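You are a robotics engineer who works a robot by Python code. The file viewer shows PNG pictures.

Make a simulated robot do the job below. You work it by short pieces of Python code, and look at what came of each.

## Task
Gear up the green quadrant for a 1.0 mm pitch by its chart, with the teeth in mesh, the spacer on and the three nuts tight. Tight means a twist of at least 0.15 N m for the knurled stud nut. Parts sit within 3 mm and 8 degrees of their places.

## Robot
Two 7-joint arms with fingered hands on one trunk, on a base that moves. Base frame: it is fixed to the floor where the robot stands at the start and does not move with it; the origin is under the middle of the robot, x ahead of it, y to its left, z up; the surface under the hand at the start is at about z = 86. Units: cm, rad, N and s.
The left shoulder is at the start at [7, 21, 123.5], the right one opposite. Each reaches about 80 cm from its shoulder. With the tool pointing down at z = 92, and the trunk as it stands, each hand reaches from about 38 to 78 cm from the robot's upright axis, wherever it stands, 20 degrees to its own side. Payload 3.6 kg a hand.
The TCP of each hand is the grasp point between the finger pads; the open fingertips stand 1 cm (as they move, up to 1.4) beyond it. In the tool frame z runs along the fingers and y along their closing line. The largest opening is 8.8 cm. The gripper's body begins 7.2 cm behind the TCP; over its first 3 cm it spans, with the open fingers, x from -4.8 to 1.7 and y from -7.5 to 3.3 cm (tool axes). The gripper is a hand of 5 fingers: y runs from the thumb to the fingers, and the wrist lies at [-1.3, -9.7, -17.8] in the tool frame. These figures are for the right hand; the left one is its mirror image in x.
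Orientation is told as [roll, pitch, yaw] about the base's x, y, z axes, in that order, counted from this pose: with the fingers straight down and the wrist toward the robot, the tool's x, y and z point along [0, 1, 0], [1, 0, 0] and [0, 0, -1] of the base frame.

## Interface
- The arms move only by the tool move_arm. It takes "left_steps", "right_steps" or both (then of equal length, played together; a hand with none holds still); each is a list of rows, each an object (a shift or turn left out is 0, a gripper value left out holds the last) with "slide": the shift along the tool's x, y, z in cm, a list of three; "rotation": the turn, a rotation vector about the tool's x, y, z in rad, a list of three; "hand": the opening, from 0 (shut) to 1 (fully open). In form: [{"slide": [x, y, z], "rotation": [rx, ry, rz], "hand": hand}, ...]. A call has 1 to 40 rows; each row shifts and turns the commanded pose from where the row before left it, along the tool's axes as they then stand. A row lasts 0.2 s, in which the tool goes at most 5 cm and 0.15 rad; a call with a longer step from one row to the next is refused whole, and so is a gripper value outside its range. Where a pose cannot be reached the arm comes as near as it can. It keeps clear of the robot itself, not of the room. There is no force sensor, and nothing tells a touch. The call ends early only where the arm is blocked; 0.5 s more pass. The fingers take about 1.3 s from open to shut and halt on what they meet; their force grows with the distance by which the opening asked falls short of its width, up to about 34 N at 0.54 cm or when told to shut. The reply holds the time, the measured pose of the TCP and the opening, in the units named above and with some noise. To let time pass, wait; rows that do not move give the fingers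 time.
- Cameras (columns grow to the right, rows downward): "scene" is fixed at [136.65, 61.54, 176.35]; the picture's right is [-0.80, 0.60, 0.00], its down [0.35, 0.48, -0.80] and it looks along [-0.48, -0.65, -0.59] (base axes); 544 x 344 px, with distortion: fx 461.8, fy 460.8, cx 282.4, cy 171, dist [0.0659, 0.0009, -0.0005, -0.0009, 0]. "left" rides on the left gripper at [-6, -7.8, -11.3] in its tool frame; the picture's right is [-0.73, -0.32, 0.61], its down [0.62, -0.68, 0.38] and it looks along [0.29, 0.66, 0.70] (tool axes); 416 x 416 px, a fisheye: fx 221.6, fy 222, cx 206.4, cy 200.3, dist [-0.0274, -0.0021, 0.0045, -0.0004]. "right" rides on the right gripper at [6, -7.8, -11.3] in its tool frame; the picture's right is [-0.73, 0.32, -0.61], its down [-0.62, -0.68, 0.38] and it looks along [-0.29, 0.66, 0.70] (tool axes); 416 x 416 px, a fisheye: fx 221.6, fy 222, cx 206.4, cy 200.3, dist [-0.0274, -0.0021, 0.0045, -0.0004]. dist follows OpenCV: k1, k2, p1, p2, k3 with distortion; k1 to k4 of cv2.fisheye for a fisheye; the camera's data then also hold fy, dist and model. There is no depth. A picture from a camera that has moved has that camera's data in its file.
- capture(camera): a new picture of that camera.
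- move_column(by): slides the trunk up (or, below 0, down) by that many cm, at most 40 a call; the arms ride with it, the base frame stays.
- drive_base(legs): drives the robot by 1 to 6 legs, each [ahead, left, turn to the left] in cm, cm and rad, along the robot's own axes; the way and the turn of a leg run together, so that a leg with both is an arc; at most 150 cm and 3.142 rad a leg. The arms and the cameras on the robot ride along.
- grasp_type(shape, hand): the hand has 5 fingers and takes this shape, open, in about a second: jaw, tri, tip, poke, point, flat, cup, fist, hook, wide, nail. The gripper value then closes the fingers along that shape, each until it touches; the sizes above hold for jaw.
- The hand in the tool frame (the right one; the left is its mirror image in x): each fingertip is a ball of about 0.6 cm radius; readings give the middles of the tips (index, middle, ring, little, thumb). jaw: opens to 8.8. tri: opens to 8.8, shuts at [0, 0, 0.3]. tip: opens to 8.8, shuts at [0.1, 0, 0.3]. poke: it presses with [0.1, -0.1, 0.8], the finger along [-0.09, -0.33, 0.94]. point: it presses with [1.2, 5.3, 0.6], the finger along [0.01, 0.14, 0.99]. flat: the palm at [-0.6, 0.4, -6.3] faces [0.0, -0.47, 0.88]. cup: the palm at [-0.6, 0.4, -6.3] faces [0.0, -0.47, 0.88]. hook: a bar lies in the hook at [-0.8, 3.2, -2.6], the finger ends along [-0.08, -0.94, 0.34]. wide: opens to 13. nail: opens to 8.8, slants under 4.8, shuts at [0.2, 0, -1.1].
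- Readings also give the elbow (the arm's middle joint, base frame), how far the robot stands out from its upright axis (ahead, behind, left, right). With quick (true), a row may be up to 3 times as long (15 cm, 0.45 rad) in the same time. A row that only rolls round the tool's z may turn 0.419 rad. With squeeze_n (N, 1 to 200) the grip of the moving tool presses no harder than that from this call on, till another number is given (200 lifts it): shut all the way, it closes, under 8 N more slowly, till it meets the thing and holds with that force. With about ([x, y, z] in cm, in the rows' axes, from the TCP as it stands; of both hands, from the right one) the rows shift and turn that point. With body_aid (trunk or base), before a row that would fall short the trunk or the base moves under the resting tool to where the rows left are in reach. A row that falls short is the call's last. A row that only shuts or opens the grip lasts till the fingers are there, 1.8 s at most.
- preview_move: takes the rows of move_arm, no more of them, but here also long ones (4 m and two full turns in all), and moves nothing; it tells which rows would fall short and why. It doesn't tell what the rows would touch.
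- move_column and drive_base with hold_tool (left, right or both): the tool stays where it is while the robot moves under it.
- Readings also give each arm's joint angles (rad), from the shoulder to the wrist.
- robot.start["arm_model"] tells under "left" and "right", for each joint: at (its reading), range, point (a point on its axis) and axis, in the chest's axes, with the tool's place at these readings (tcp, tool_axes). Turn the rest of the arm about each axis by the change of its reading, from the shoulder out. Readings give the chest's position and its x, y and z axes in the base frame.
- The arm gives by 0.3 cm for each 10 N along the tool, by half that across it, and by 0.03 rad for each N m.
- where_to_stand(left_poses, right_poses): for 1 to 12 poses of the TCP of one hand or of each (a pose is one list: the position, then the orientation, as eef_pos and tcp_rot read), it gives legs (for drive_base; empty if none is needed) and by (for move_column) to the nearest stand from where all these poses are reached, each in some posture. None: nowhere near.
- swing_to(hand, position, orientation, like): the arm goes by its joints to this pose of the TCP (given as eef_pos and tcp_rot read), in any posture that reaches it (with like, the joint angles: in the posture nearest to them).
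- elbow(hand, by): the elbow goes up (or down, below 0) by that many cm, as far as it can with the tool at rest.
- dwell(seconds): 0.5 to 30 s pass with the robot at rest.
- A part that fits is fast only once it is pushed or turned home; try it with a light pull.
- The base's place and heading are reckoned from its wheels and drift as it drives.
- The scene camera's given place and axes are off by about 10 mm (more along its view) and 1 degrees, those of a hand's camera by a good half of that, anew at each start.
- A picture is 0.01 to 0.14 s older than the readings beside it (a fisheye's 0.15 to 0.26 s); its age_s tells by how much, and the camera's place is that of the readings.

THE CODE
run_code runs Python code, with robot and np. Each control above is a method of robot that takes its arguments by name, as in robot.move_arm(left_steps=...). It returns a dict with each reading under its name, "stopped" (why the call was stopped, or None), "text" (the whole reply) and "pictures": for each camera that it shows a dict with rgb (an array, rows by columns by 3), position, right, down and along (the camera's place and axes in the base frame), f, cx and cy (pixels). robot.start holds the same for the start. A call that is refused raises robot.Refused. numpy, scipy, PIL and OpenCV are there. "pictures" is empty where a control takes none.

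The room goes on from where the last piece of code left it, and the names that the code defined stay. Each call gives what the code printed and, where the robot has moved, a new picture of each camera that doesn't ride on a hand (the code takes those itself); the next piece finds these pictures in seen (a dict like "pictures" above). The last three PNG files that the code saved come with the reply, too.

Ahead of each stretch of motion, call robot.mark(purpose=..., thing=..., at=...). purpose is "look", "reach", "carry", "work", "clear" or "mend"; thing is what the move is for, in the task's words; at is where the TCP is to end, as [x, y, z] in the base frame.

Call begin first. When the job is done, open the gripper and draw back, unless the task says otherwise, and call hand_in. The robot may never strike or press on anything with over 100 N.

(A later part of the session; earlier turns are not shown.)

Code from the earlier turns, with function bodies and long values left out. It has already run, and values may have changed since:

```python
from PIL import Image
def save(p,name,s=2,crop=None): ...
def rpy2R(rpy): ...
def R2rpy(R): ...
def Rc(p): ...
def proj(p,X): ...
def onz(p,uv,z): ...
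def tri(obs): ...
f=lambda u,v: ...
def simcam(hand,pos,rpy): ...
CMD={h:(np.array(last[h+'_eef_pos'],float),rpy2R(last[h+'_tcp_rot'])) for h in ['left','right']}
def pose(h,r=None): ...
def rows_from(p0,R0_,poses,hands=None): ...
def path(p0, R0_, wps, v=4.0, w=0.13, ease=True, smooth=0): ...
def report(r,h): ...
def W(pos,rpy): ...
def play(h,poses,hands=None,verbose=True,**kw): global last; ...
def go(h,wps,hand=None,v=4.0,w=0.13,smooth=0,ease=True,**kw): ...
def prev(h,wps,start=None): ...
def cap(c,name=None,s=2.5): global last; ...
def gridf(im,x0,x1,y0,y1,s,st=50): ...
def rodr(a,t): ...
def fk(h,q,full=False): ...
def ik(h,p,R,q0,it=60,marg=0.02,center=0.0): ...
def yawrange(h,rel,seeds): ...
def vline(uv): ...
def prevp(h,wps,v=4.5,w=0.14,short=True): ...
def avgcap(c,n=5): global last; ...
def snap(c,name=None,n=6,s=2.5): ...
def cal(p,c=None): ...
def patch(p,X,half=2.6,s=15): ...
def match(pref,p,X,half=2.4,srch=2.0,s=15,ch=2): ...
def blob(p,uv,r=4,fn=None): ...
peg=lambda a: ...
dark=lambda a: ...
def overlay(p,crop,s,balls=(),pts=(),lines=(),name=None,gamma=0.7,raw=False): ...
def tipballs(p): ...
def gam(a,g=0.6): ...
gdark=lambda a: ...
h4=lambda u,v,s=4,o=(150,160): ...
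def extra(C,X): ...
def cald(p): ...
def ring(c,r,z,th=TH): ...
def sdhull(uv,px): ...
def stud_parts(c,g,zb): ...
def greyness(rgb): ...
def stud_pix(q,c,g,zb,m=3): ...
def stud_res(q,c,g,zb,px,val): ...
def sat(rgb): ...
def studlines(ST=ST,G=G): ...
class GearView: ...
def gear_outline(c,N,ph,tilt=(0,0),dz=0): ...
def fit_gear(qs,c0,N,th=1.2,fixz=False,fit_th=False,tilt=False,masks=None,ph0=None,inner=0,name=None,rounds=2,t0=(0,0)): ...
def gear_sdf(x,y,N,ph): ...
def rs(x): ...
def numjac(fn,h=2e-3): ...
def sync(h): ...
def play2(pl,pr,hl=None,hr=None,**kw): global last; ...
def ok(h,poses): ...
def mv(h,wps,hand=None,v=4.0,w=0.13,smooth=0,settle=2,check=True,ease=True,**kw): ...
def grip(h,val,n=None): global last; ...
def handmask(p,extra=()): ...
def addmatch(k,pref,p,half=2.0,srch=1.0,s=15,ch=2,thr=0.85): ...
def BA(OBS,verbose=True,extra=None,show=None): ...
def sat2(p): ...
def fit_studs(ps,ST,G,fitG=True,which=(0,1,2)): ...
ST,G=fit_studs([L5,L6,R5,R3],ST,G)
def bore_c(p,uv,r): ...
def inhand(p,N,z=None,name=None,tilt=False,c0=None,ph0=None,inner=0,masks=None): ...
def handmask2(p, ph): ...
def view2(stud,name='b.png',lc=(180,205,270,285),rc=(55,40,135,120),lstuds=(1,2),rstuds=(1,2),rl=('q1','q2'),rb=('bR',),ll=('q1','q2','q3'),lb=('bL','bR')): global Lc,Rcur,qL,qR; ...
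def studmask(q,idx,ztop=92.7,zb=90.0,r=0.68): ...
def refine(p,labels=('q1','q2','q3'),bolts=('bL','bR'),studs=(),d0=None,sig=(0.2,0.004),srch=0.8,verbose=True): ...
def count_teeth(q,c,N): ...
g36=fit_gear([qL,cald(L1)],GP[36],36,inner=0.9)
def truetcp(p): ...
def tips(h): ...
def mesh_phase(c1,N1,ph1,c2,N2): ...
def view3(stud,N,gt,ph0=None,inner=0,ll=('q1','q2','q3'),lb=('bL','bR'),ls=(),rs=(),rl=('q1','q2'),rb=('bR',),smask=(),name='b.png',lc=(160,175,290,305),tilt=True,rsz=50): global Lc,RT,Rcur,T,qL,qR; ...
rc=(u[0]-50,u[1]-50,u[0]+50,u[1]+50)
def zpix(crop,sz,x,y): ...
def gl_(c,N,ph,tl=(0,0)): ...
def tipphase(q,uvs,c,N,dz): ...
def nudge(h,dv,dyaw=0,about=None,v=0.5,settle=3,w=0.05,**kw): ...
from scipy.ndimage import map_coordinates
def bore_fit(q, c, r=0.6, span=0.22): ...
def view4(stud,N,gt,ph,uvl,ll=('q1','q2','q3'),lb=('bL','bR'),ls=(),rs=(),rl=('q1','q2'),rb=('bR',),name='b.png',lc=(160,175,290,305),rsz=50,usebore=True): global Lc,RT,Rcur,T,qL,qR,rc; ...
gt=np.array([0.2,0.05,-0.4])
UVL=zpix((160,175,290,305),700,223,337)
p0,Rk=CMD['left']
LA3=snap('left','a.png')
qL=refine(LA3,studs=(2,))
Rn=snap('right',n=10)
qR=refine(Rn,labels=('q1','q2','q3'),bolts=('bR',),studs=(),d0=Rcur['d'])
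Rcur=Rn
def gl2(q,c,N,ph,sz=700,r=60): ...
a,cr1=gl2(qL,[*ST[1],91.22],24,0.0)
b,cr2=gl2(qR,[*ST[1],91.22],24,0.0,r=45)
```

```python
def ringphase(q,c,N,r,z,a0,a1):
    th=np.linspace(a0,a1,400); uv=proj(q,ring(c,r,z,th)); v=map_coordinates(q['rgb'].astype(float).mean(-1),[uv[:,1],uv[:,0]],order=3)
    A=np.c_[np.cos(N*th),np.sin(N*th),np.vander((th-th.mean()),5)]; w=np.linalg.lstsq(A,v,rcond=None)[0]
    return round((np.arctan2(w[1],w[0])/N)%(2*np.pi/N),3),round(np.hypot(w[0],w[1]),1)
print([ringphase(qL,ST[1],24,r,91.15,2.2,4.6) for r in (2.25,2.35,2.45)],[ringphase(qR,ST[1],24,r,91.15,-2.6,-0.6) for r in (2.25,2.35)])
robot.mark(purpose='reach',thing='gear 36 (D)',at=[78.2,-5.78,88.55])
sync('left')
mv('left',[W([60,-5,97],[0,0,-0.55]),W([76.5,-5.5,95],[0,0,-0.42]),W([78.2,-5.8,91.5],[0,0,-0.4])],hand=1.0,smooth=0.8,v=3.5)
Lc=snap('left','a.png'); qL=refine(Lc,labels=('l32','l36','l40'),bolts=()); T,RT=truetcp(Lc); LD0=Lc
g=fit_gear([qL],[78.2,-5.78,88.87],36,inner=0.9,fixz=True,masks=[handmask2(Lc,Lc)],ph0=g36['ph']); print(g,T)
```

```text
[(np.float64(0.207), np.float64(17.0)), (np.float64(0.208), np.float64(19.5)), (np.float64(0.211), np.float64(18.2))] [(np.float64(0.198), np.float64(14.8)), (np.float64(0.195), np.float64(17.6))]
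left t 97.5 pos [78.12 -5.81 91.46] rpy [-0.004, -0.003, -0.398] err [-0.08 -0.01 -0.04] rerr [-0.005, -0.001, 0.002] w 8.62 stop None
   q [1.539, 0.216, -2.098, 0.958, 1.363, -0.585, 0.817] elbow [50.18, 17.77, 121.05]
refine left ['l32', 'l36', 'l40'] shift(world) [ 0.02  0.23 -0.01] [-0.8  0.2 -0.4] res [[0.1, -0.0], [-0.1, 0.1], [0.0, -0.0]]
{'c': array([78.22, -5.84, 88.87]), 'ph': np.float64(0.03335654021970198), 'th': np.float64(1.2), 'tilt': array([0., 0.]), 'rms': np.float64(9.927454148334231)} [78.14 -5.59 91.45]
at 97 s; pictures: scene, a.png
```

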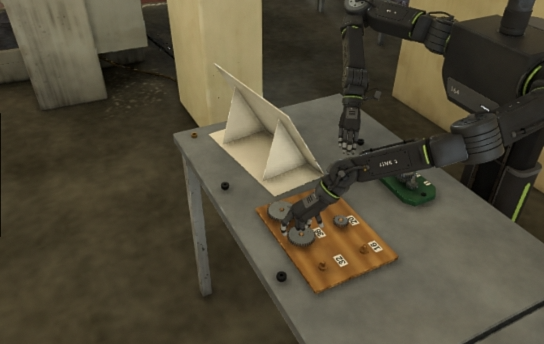

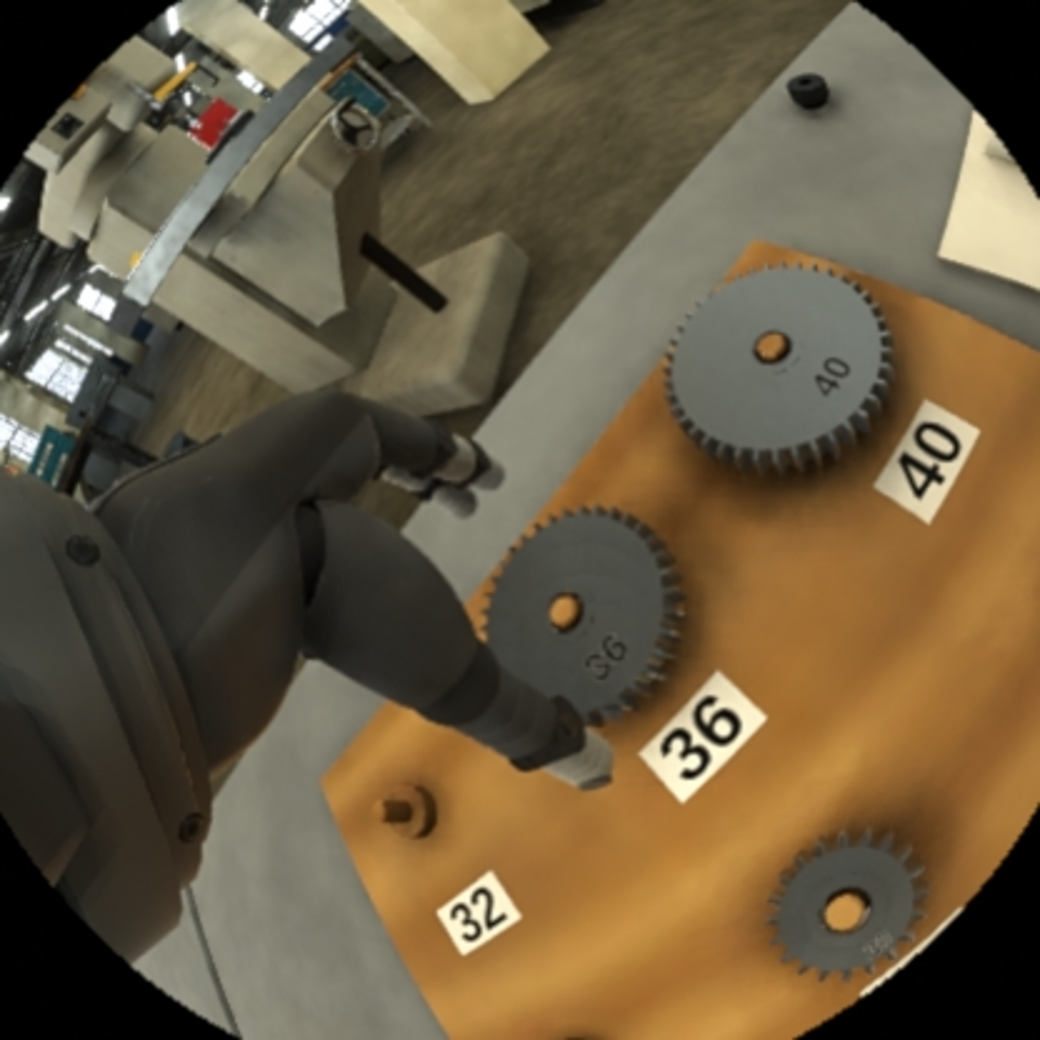

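```python
phC=0.205
want=np.array([g['c'][0],g['c'][1],88.52])-RT@[0.05,0,0]; dv=want-T; print(dv)
p0,Rk=CMD['left']
mv('left',[(p0+dv*[1,1,0.35],Rk),(p0+dv,Rk)],v=1.0,settle=2)
Lc=snap('left','a.png'); qL=refine(Lc,labels=('l32','l36','l40'),bolts=(),d0=LD0['d']); T,RT=truetcp(Lc)
g=fit_gear([qL],[78.2,-5.8,88.87],36,inner=0.9,fixz=True,masks=[handmask2(Lc,Lc)],ph0=g36['ph']); print(g,T,RT.T@(g['c']-T)); tips('left')
```

```text
[ 0.07 -0.29 -2.93]
left t 99.1 pos [78.32 -6.01 88.46] rpy [-0.002, -0.003, -0.398] err [ 0.05  0.08 -0.11] rerr [-0.003, -0.002, 0.002] w 8.62 stop None
   q [1.454, 0.185, -2.058, 0.866, 1.333, -0.562, 0.78] elbow [49.54, 16.88, 118.57]
refine left ['l32', 'l36', 'l40'] shift(world) [0.11 0.01 0.02] [-1.6 -0.4 -1.4] res [[0.1, -0.0], [-0.1, -0.0], [0.1, -0.0]]
{'c': array([78.24, -5.79, 88.87]), 'ph': np.float64(0.03966480562406638), 'th': np.float64(1.2), 'tilt': array([0., 0.]), 'rms': np.float64(10.643160248260335)} [78.44 -6.03 88.48] [ 0.15 -0.28 -0.39]
   w 8.62 tips [[-0.74, 5.01, 0.15], [0.75, 4.99, 0.38], [0.02, -4.92, 0.05]]
at 99 s; pictures: scene, a.png
```

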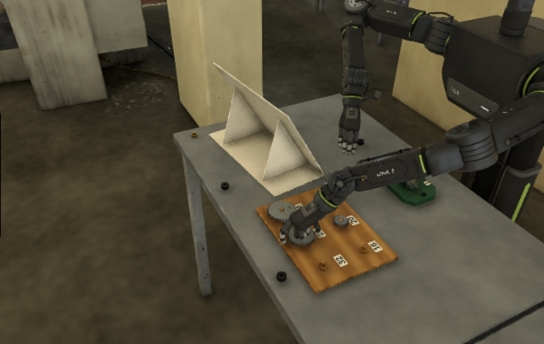

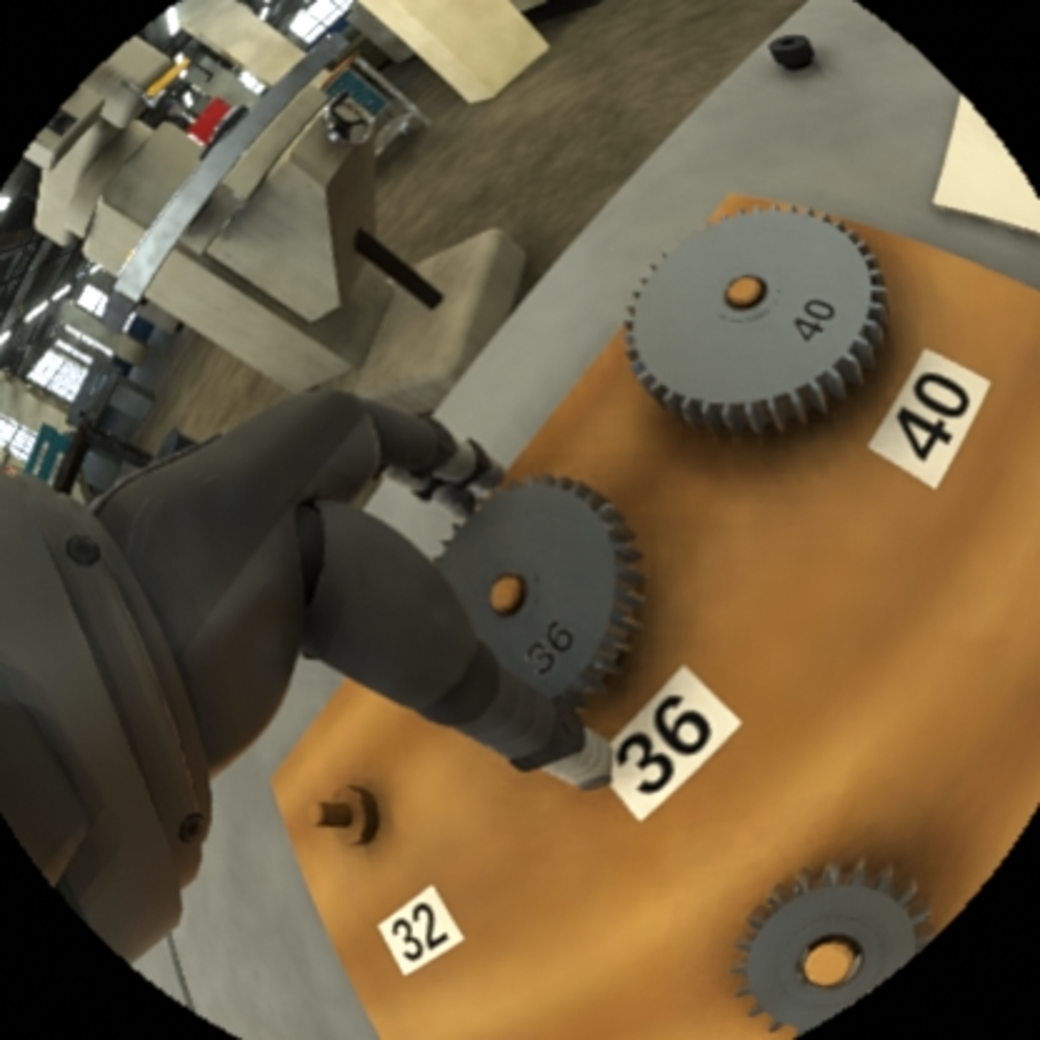

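```python
nudge('left',[-0.22,0.17,0.08],settle=0)
grip('left',0,22)
robot.mark(purpose='carry',thing='gear 36 (D) to stud 3',at=[35.62,-13.57,91.0])
p0,Rk=CMD['left']
mv('left',[(p0,Rk)],settle=1,verbose=False); tips('left')
mv('left',[(p0+[0,0,2.4],Rk)],v=0.6,settle=2); tips('left')
Lc=snap('left','a.png'); qL=refine(Lc,labels=('l32','l36','l40'),bolts=(),d0=LD0['d']); T,RT=truetcp(Lc)
g=fit_gear([qL],T+RT@[0.05,0.05,-0.3],36,fixz=True,tilt=True,masks=[handmask2(Lc,Lc)],name='b.png'); print(g,T,RT.T@(g['c']-T))
```

```text
left t 99.9 pos [78.02 -5.87 88.67] rpy [-0.002, -0.003, -0.4] err [-0.03  0.05  0.02] rerr [-0.003, -0.002, -0.0] w 8.62 stop None
   q [1.463, 0.199, -2.063, 0.897, 1.312, -0.564, 0.808] elbow [49.48, 17.2, 118.9]
left t 101.5 pos [78.02 -5.88 88.68] rpy [-0.004, -0.003, -0.398] err [-0.03  0.04  0.03] rerr [-0.005, -0.001, 0.002] w 7.14 stop None
   q [1.463, 0.199, -2.063, 0.897, 1.314, -0.564, 0.806] elbow [49.48, 17.2, 118.9]
   tips [[-0.62, 4.15, 0.4], [0.76, 4.12, 0.29], [-0.08, -3.83, 0.3]]
   w 7.18 tips [[-0.62, 4.15, 0.4], [0.76, 4.12, 0.29], [-0.08, -3.83, 0.3]]
left t 104.1 pos [78.2  -5.87 91.04] rpy [-0.004, -0.003, -0.398] err [ 0.15  0.05 -0.01] rerr [-0.005, -0.001, 0.002] w 7.1 stop None
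   q [1.51, 0.227, -2.044, 0.955, 1.316, -0.604, 0.81] elbow [49.94, 18.11, 120.6]
   w 7.1 tips [[-0.83, 4.19, 0.39], [0.76, 4.12, 0.29], [0.09, -3.81, 0.34]]
refine left ['l32', 'l36', 'l40'] shift(world) [ 0.06  0.08 -0.09] [-0.1 -0.1 -0.4] res [[0.0, -0.0], [-0.0, 0.0], [0.0, 0.0]]
{'c': array([78.43, -5.6 , 91.25]), 'ph': np.float64(0.007528444889824895), 'th': np.float64(1.2), 'tilt': array([0.04, 0.02]), 'rms': np.float64(10.722676667406589)} [78.26 -5.8  90.95] [ 0.24  0.08 -0.3 ]
at 104 s; pictures: scene, a.png, b.png
```

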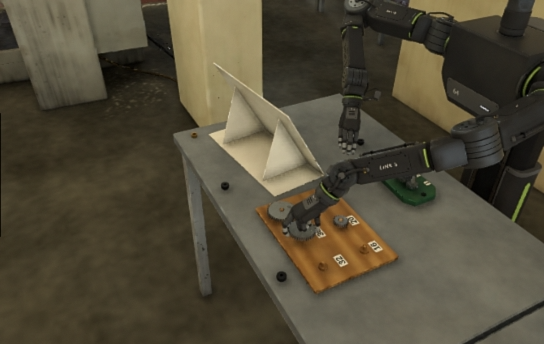

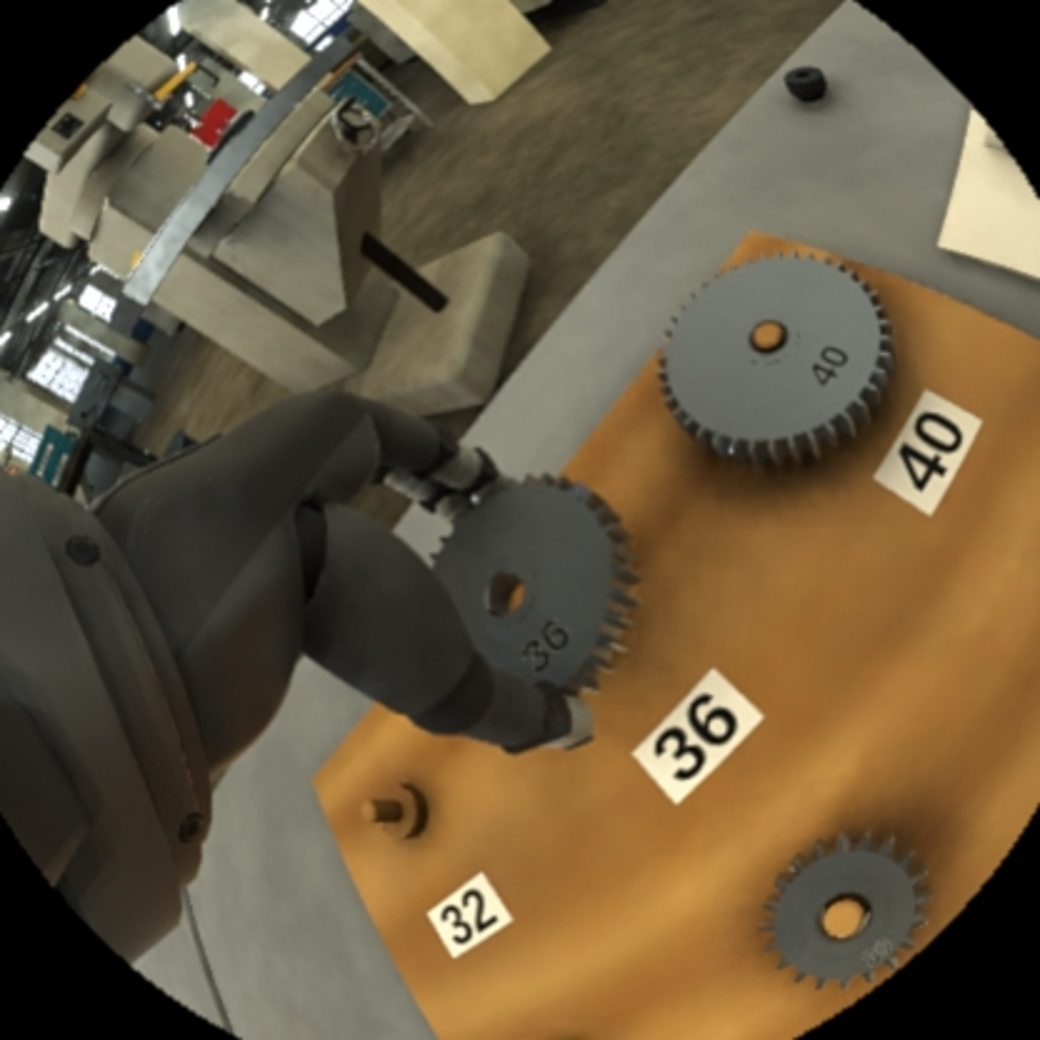

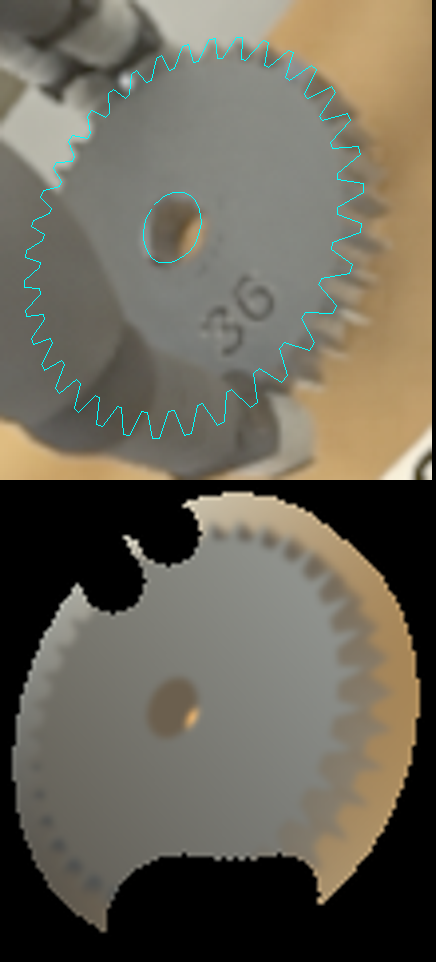

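```python
wantD=mesh_phase(ST[1],24,phC,ST[2],36); pD=2*np.pi/36; yaw0=R2rpy(RT)[2]
cands=[yaw0+(wantD-g['ph'])%pD+k*pD for k in range(-4,1)]; print(wantD,cands)
yawD=min(cands,key=lambda y:abs(y+0.62)); print(yawD)
gt=np.array([0.24,0.08,-0.3]); Rg=rpy2R([0,0,yawD]); tgt=np.array([ST[2][0],ST[2][1],94.4])-Rg@gt
sync('left'); p0=CMD['left'][0]
mv('left',[W([76,-6.2,92.8],[0,0,-0.41]),W([62,-9,93.5],[0,0,-0.5]),W([46,-12,95],[0,0,yawD]),(np.array([tgt[0]+2,tgt[1],95.0]),Rg),(tgt,Rg)],v=3,smooth=0.7,settle=3)
UVL=np.array(f(505,594))
c=view4(2,36,gt,wantD,UVL,ls=(),lb=('bR',),rl=('q1','q2','q3'),rsz=60)
save(Lc,'a.png',2.5)
```

```text
0.07180630035400504 [np.float64(-1.0322260739149476), np.float64(-0.8576931487155146), np.float64(-0.6831602235160816), np.float64(-0.5086272983166487), np.float64(-0.33409437311721574)]
-0.6831602235160816
left t 108.2 pos [ 35.15 -13.82  94.05] rpy [0.003, 0.004, -0.681] err [-0.25 -0.11 -0.05] rerr [0.005, 0.001, 0.002] w 7.08 stop None
   q [1.651, -0.038, -2.075, 2.304, 0.66, -1.41, 2.072] elbow [48.79, 9.92, 124.99]
refine left ['q1', 'q2', 'q3', 'bR'] shift(world) [ 0.02 -0.13 -0.2 ] [ 2.2  0.9 -2.2] res [[-0.0, 0.1], [-0.0, -0.1], [0.0, -0.0], [0.3, 0.4]]
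refine right ['q3', 'bR'] shift(world) [-0.13  0.   -0.09] [-0.1  1.1 -1.1] res [[0.0, -0.0], [-0.3, 0.1]]
by left ray [ 35.38 -13.83  94.14] [-0.23 -0.26]
triangulated [ 35.26 -13.86  94.17] off [-0.35 -0.29] [array([ 1.1, -0.1]), array([ 0.8, -0.7])] tool [ 0.13  0.02 -0.32]
true tcp [ 35.16 -13.95  93.84] yaw [0.004, 0.006, -0.683]
   w 7.08 tips [[-0.7, 4.13, 0.44], [0.69, 4.08, 0.38], [-0.07, -3.83, 0.35]]
at 108 s; pictures: scene, b.png, a.png
```

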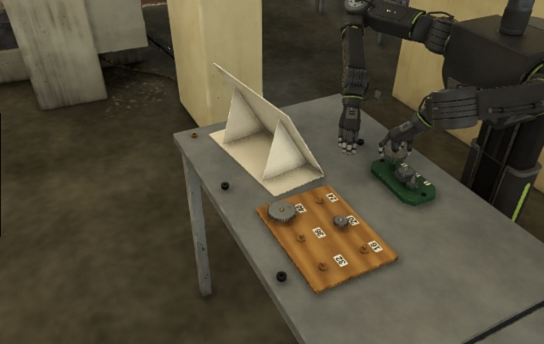

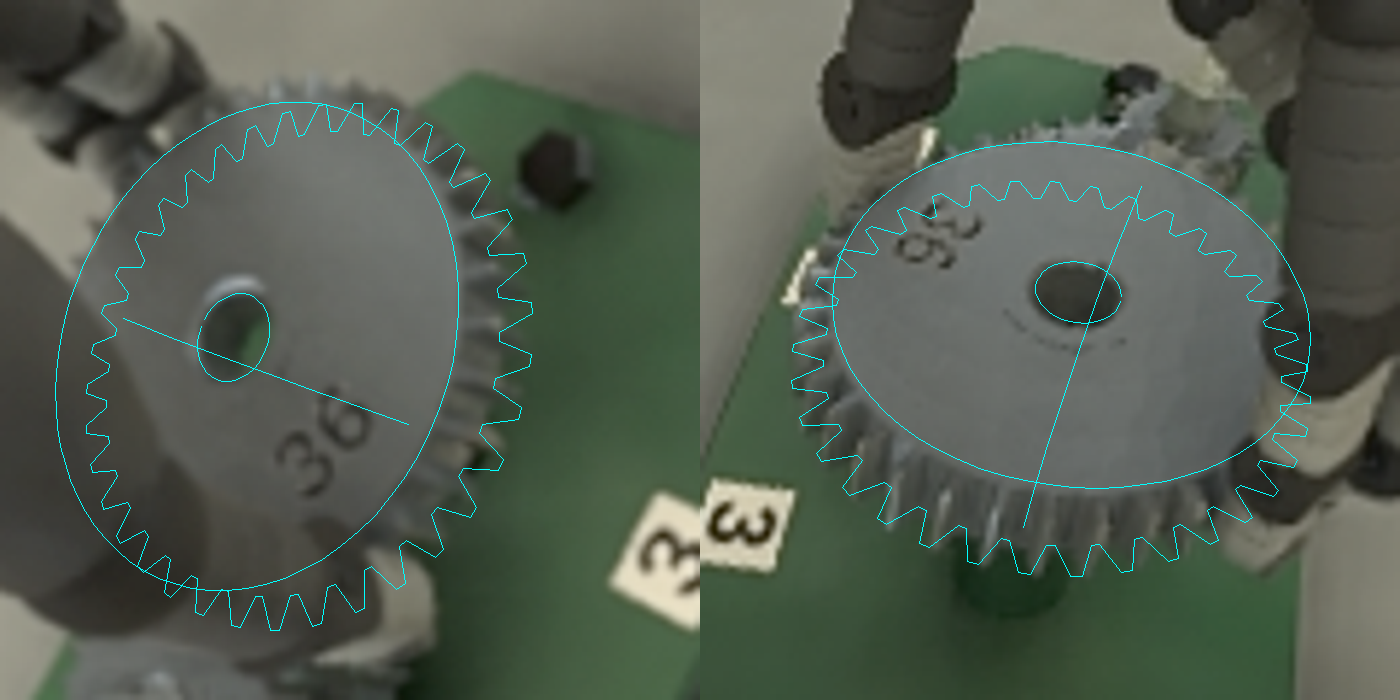

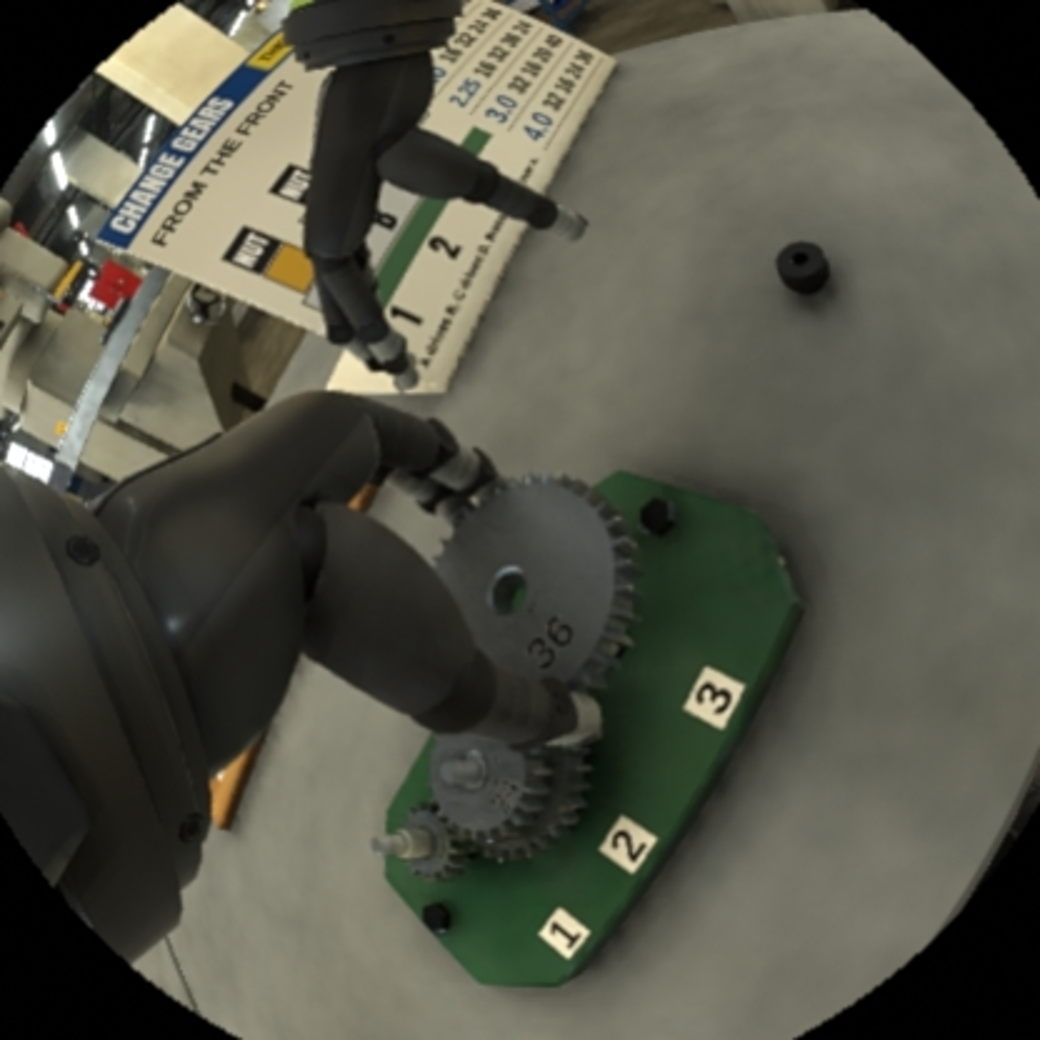

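```python
UVL=zpix((160,175,290,305),700,233,334); gt=np.array([0.13,0.02,-0.32])
c,e=tri([(qL,UVL),(qR,zpix(rc,700,378,293))]); print(c,e,c[:2]-ST[2])
print([ringphase(qL,c,36,r,c[2]-0.08,2.3,4.4) for r in (3.45,3.55)],[ringphase(qR,c,36,r,c[2]-0.08,-2.7,-1.0) for r in (3.45,3.55)],wantD)
print('C',[ringphase(qL,ST[1],24,r,91.15,2.0,3.6) for r in (2.25,2.35)])
g=fit_gear([qL],c,36,fixz=True,masks=[handmask2(Lc,Lc)],ph0=wantD); print(g)
```

```text
[ 35.26 -13.91  94.19] [array([ 0.1, -0. ]), array([ 0.1, -0. ])] [-0.36 -0.33]
[(np.float64(0.132), np.float64(6.9)), (np.float64(0.129), np.float64(8.0))] [(np.float64(0.095), np.float64(6.5)), (np.float64(0.099), np.float64(7.4))] 0.07180630035400504
C [(np.float64(0.223), np.float64(13.5)), (np.float64(0.228), np.float64(12.5))]
{'c': array([ 35.23, -13.92,  94.19]), 'ph': np.float64(0.12116464188374063), 'th': np.float64(1.2), 'tilt': array([0., 0.]), 'rms': np.float64(9.998645314488018)}
at 108 s; pictures: none, as the robot has not moved
```

```python
nudge('left',[0.36,0.33,-0.2],-0.042,gt)
c=view4(2,36,gt,wantD,UVL,ls=(),lb=('bR',),rl=('q1','q2','q3'),rsz=60)
print([ringphase(qL,c,36,r,c[2]-0.08,2.3,4.4) for r in (3.45,3.55)],[ringphase(qR,c,36,r,c[2]-0.08,-2.7,-1.0) for r in (3.45,3.55)],wantD)
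```

```text
left t 109.5 pos [ 35.42 -13.41  93.85] rpy [0.003, 0.004, -0.727] err [-0.34 -0.03 -0.05] rerr [0.005, 0.001, -0.002] w 7.09 stop None
   q [1.7, -0.021, -2.096, 2.325, 0.653, -1.351, 2.058] elbow [48.9, 10.33, 125.42]
refine left ['q1', 'q2', 'q3', 'bR'] shift(world) [ 0.01 -0.21 -0.07] [ 1.7  0.6 -0.1] res [[-0.0, 0.1], [-0.0, -0.1], [0.0, -0.1], [0.0, 0.7]]
refine right ['q3', 'bR'] shift(world) [-0.14 -0.05 -0.02] [ 0.2  1.4 -1.2] res [[0.0, -0.0], [-0.2, 0.2]]
by left ray [ 35.69 -13.52  94.09] [0.07 0.06]
triangulated [ 35.7  -13.52  94.08] off [0.08 0.05] [array([ 0.1, -0. ]), array([ 0.1, -0. ])] tool [ 0.25  0.16 -0.3 ]
true tcp [ 35.42 -13.6   93.77] yaw [0.004, 0.006, -0.727]
   w 7.09 tips [[-0.7, 4.13, 0.44], [0.69, 4.08, 0.38], [0.11, -3.86, 0.26]]
[(np.float64(0.073), np.float64(10.9)), (np.float64(0.07), np.float64(12.0))] [(np.float64(0.056), np.float64(7.1)), (np.float64(0.056), np.float64(8.0))] 0.07180630035400504
at 110 s; pictures: scene, b.png
```

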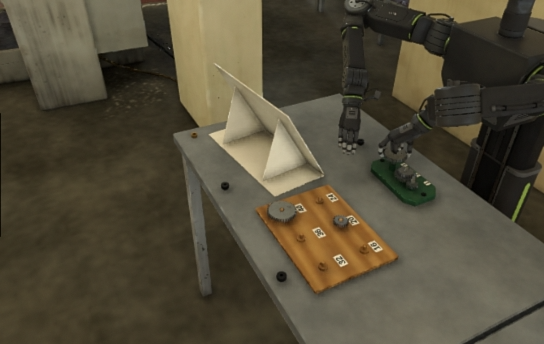

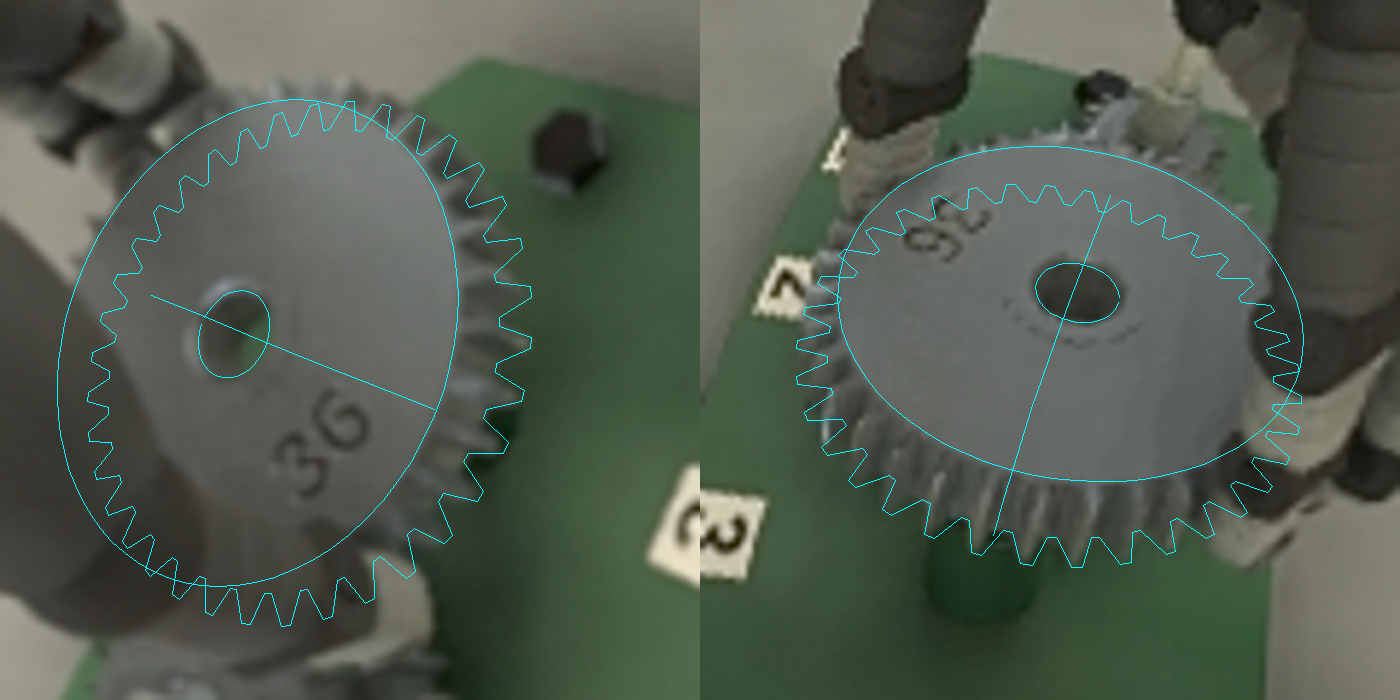

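```python
gt=np.array([0.2,0.1,-0.3])
p0,Rk=CMD['left']
mv('left',[(p0+[-0.06,-0.04,-0.3],Rk),(p0+[-0.06,-0.04,-1.35],Rk)],v=0.45,settle=2)
c=view4(2,36,gt,wantD,UVL,ls=(),lb=('bR',),rl=('q1','q2','q3'),rsz=60,usebore=False)
```

```text
left t 111.4 pos [ 35.45 -13.37  92.56] rpy [0.003, 0.004, -0.727] err [-0.25  0.05  0.01] rerr [0.005, 0.001, -0.002] w 7.1 stop None
   q [1.635, -0.023, -2.135, 2.297, 0.588, -1.36, 2.054] elbow [49.18, 10.67, 124.28]
refine left ['q1', 'q2', 'q3', 'bR'] shift(world) [-0.04 -0.21 -0.14] [ 1.2  1.2 -1.9] res [[-0.0, 0.0], [-0.0, -0.0], [-0.0, -0.0], [0.3, 0.2]]
refine right ['q3', 'bR'] shift(world) [-0.13 -0.06 -0.05] [ 0.2  1.5 -2.1] res [[0.0, -0.0], [-0.3, 0.3]]
by left ray [ 35.62 -13.43  92.7 ] [0.   0.15]
true tcp [ 35.39 -13.58  92.4 ] yaw [0.003, 0.006, -0.729]
   w 7.1 tips [[-0.8, 4.12, 0.32], [0.69, 4.08, 0.38], [0.11, -3.86, 0.26]]
at 111 s; pictures: scene, b.png
```

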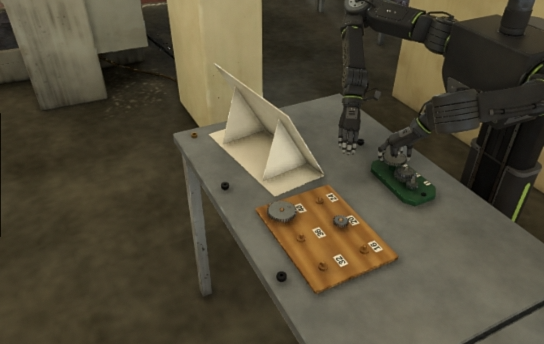

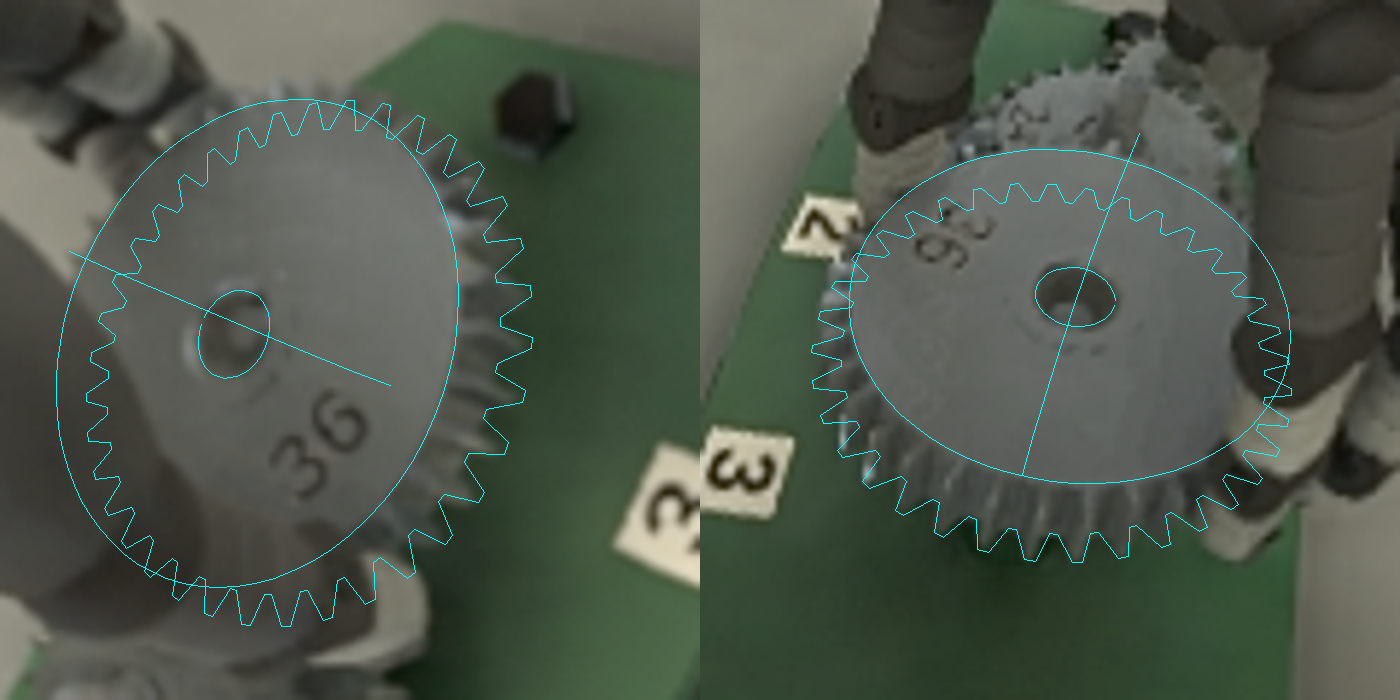

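```python
p0,Rk=CMD['left']
mv('left',[(p0+[0,-0.14,-0.1],Rk),(p0+[0,-0.14,-1.5],Rk)],v=0.28,settle=2)
c=view4(2,36,gt,wantD,UVL,ls=(),lb=('bR',),rl=('q1','q2','q3'),rsz=60,usebore=False)
```

```text
left t 113.3 pos [ 35.56 -13.48  91.15] rpy [0.003, 0.004, -0.727] err [-0.14  0.08  0.1 ] rerr [0.005, 0.001, -0.002] w 7.07 stop None
   q [1.6, -0.031, -2.164, 2.264, 0.55, -1.353, 2.056] elbow [48.77, 10.44, 122.88]
refine left ['q1', 'q2', 'q3', 'bR'] shift(world) [-0.03 -0.2   0.03] [-2.  -0.6 -1. ] res [[-0.0, -0.0], [0.0, -0.0], [0.0, 0.0], [-0.2, -0.1]]
refine right ['q3', 'bR'] shift(world) [-0.12 -0.15  0.04] [ 1.5  2.4 -4.6] res [[0.1, -0.1], [-0.5, 0.9]]
by left ray [ 35.51 -13.62  91.49] [-0.11 -0.04]
true tcp [ 35.53 -13.71  91.19] yaw [0.002, 0.002, -0.728]
   w 7.07 tips [[-0.8, 4.12, 0.32], [0.79, 4.08, 0.45], [-0.19, -3.77, 0.29]]
at 113 s; pictures: scene, b.png
```

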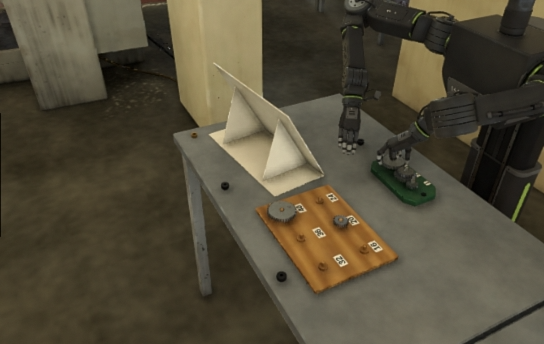

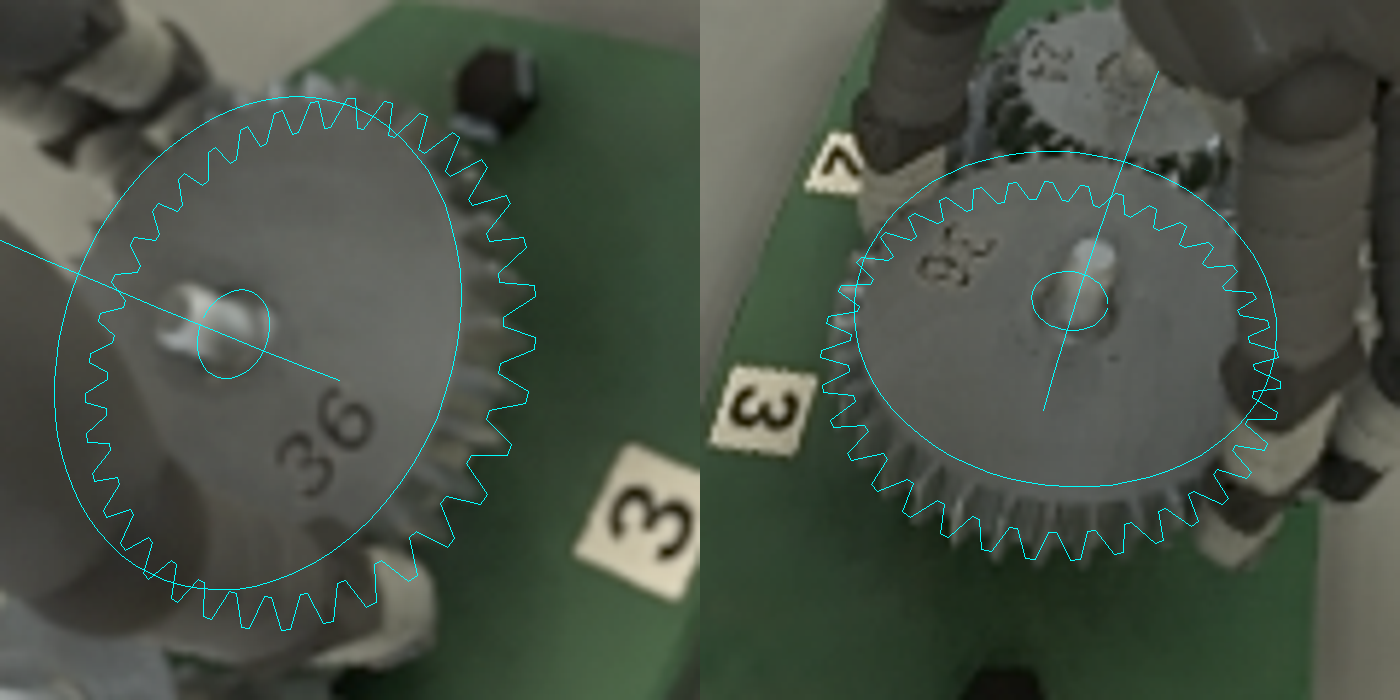

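```python
robot.mark(purpose='clear',thing='gear 36 (D) on stud 3',at=[42,-10,97])
grip('left',1.0)
p0,Rk=CMD['left']
mv('left',[(p0+[0.3,0,3.8],Rk),(p0+[6,3.0,6],Rk)],v=2.5,smooth=0.5)
LA4=snap('left','a.png')
qL=refine(LA4); Rn=snap('right',n=10); qR=refine(Rn,labels=('q1','q2','q3'),bolts=('bR',),studs=(),d0=Rcur['d']); Rcur=Rn
def trainlines(): return [ring(ST[0],1.35,90.02,np.linspace(0,6.3,60)),ring(ST[1],2.15,91.22,np.linspace(0,6.3,60)),ring(ST[2],3.35,91.22,np.linspace(0,6.3,60))]
u=proj(qL,[36,-9,90.5])[0].astype(int); a=overlay(qL,(u[0]-65,u[1]-80,u[0]+65,u[1]+80),5.5,lines=trainlines(),raw=True)
u=proj(qR,[36,-11,90.5])[0].astype(int); b=overlay(qR,(u[0]-48,u[1]-64,u[0]+48,u[1]+64),6.875,lines=trainlines(),raw=True)
Image.fromarray(np.hstack([a[:879],b[:879]])).save('b.png')
```

```text
left t 118.5 pos [ 35.62 -13.5   91.03] rpy [0.003, 0.004, -0.727] err [-0.08  0.06 -0.02] rerr [0.005, 0.001, -0.002] w 8.12 stop None
   q [1.597, -0.033, -2.164, 2.26, 0.55, -1.353, 2.054] elbow [48.79, 10.23, 122.72]
   tips [[-0.77, 4.89, 0.16], [0.75, 4.91, 0.37], [-0.08, -5.04, -0.05]]
left t 120.4 pos [ 41.3  -10.55  97.13] rpy [0.002, 0.002, -0.728] err [-0.4   0.01  0.08] rerr [0.003, 0.0, -0.003] w 8.12 stop None
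   q [1.826, 0.206, -2.108, 2.354, 0.693, -1.171, 1.904] elbow [49.38, 17.43, 129.8]
refine left ['q1', 'q2', 'q3', 'bL', 'bR'] shift(world) [ 0.01 -0.07 -0.  ] [1.2 0.7 0.4] res [[-0.1, 0.0], [-0.0, -0.0], [0.2, -0.1], [0.0, 0.0], [-0.6, 2.5]]
refine right ['q1', 'q2', 'q3', 'bR'] shift(world) [-0.12 -0.1  -0.  ] [ 0.6  2.2 -2.6] res [[-0.0, -0.0], [0.0, 0.1], [0.1, -0.1], [-0.4, 0.9]]
at 122 s; pictures: scene, a.png, b.png
```

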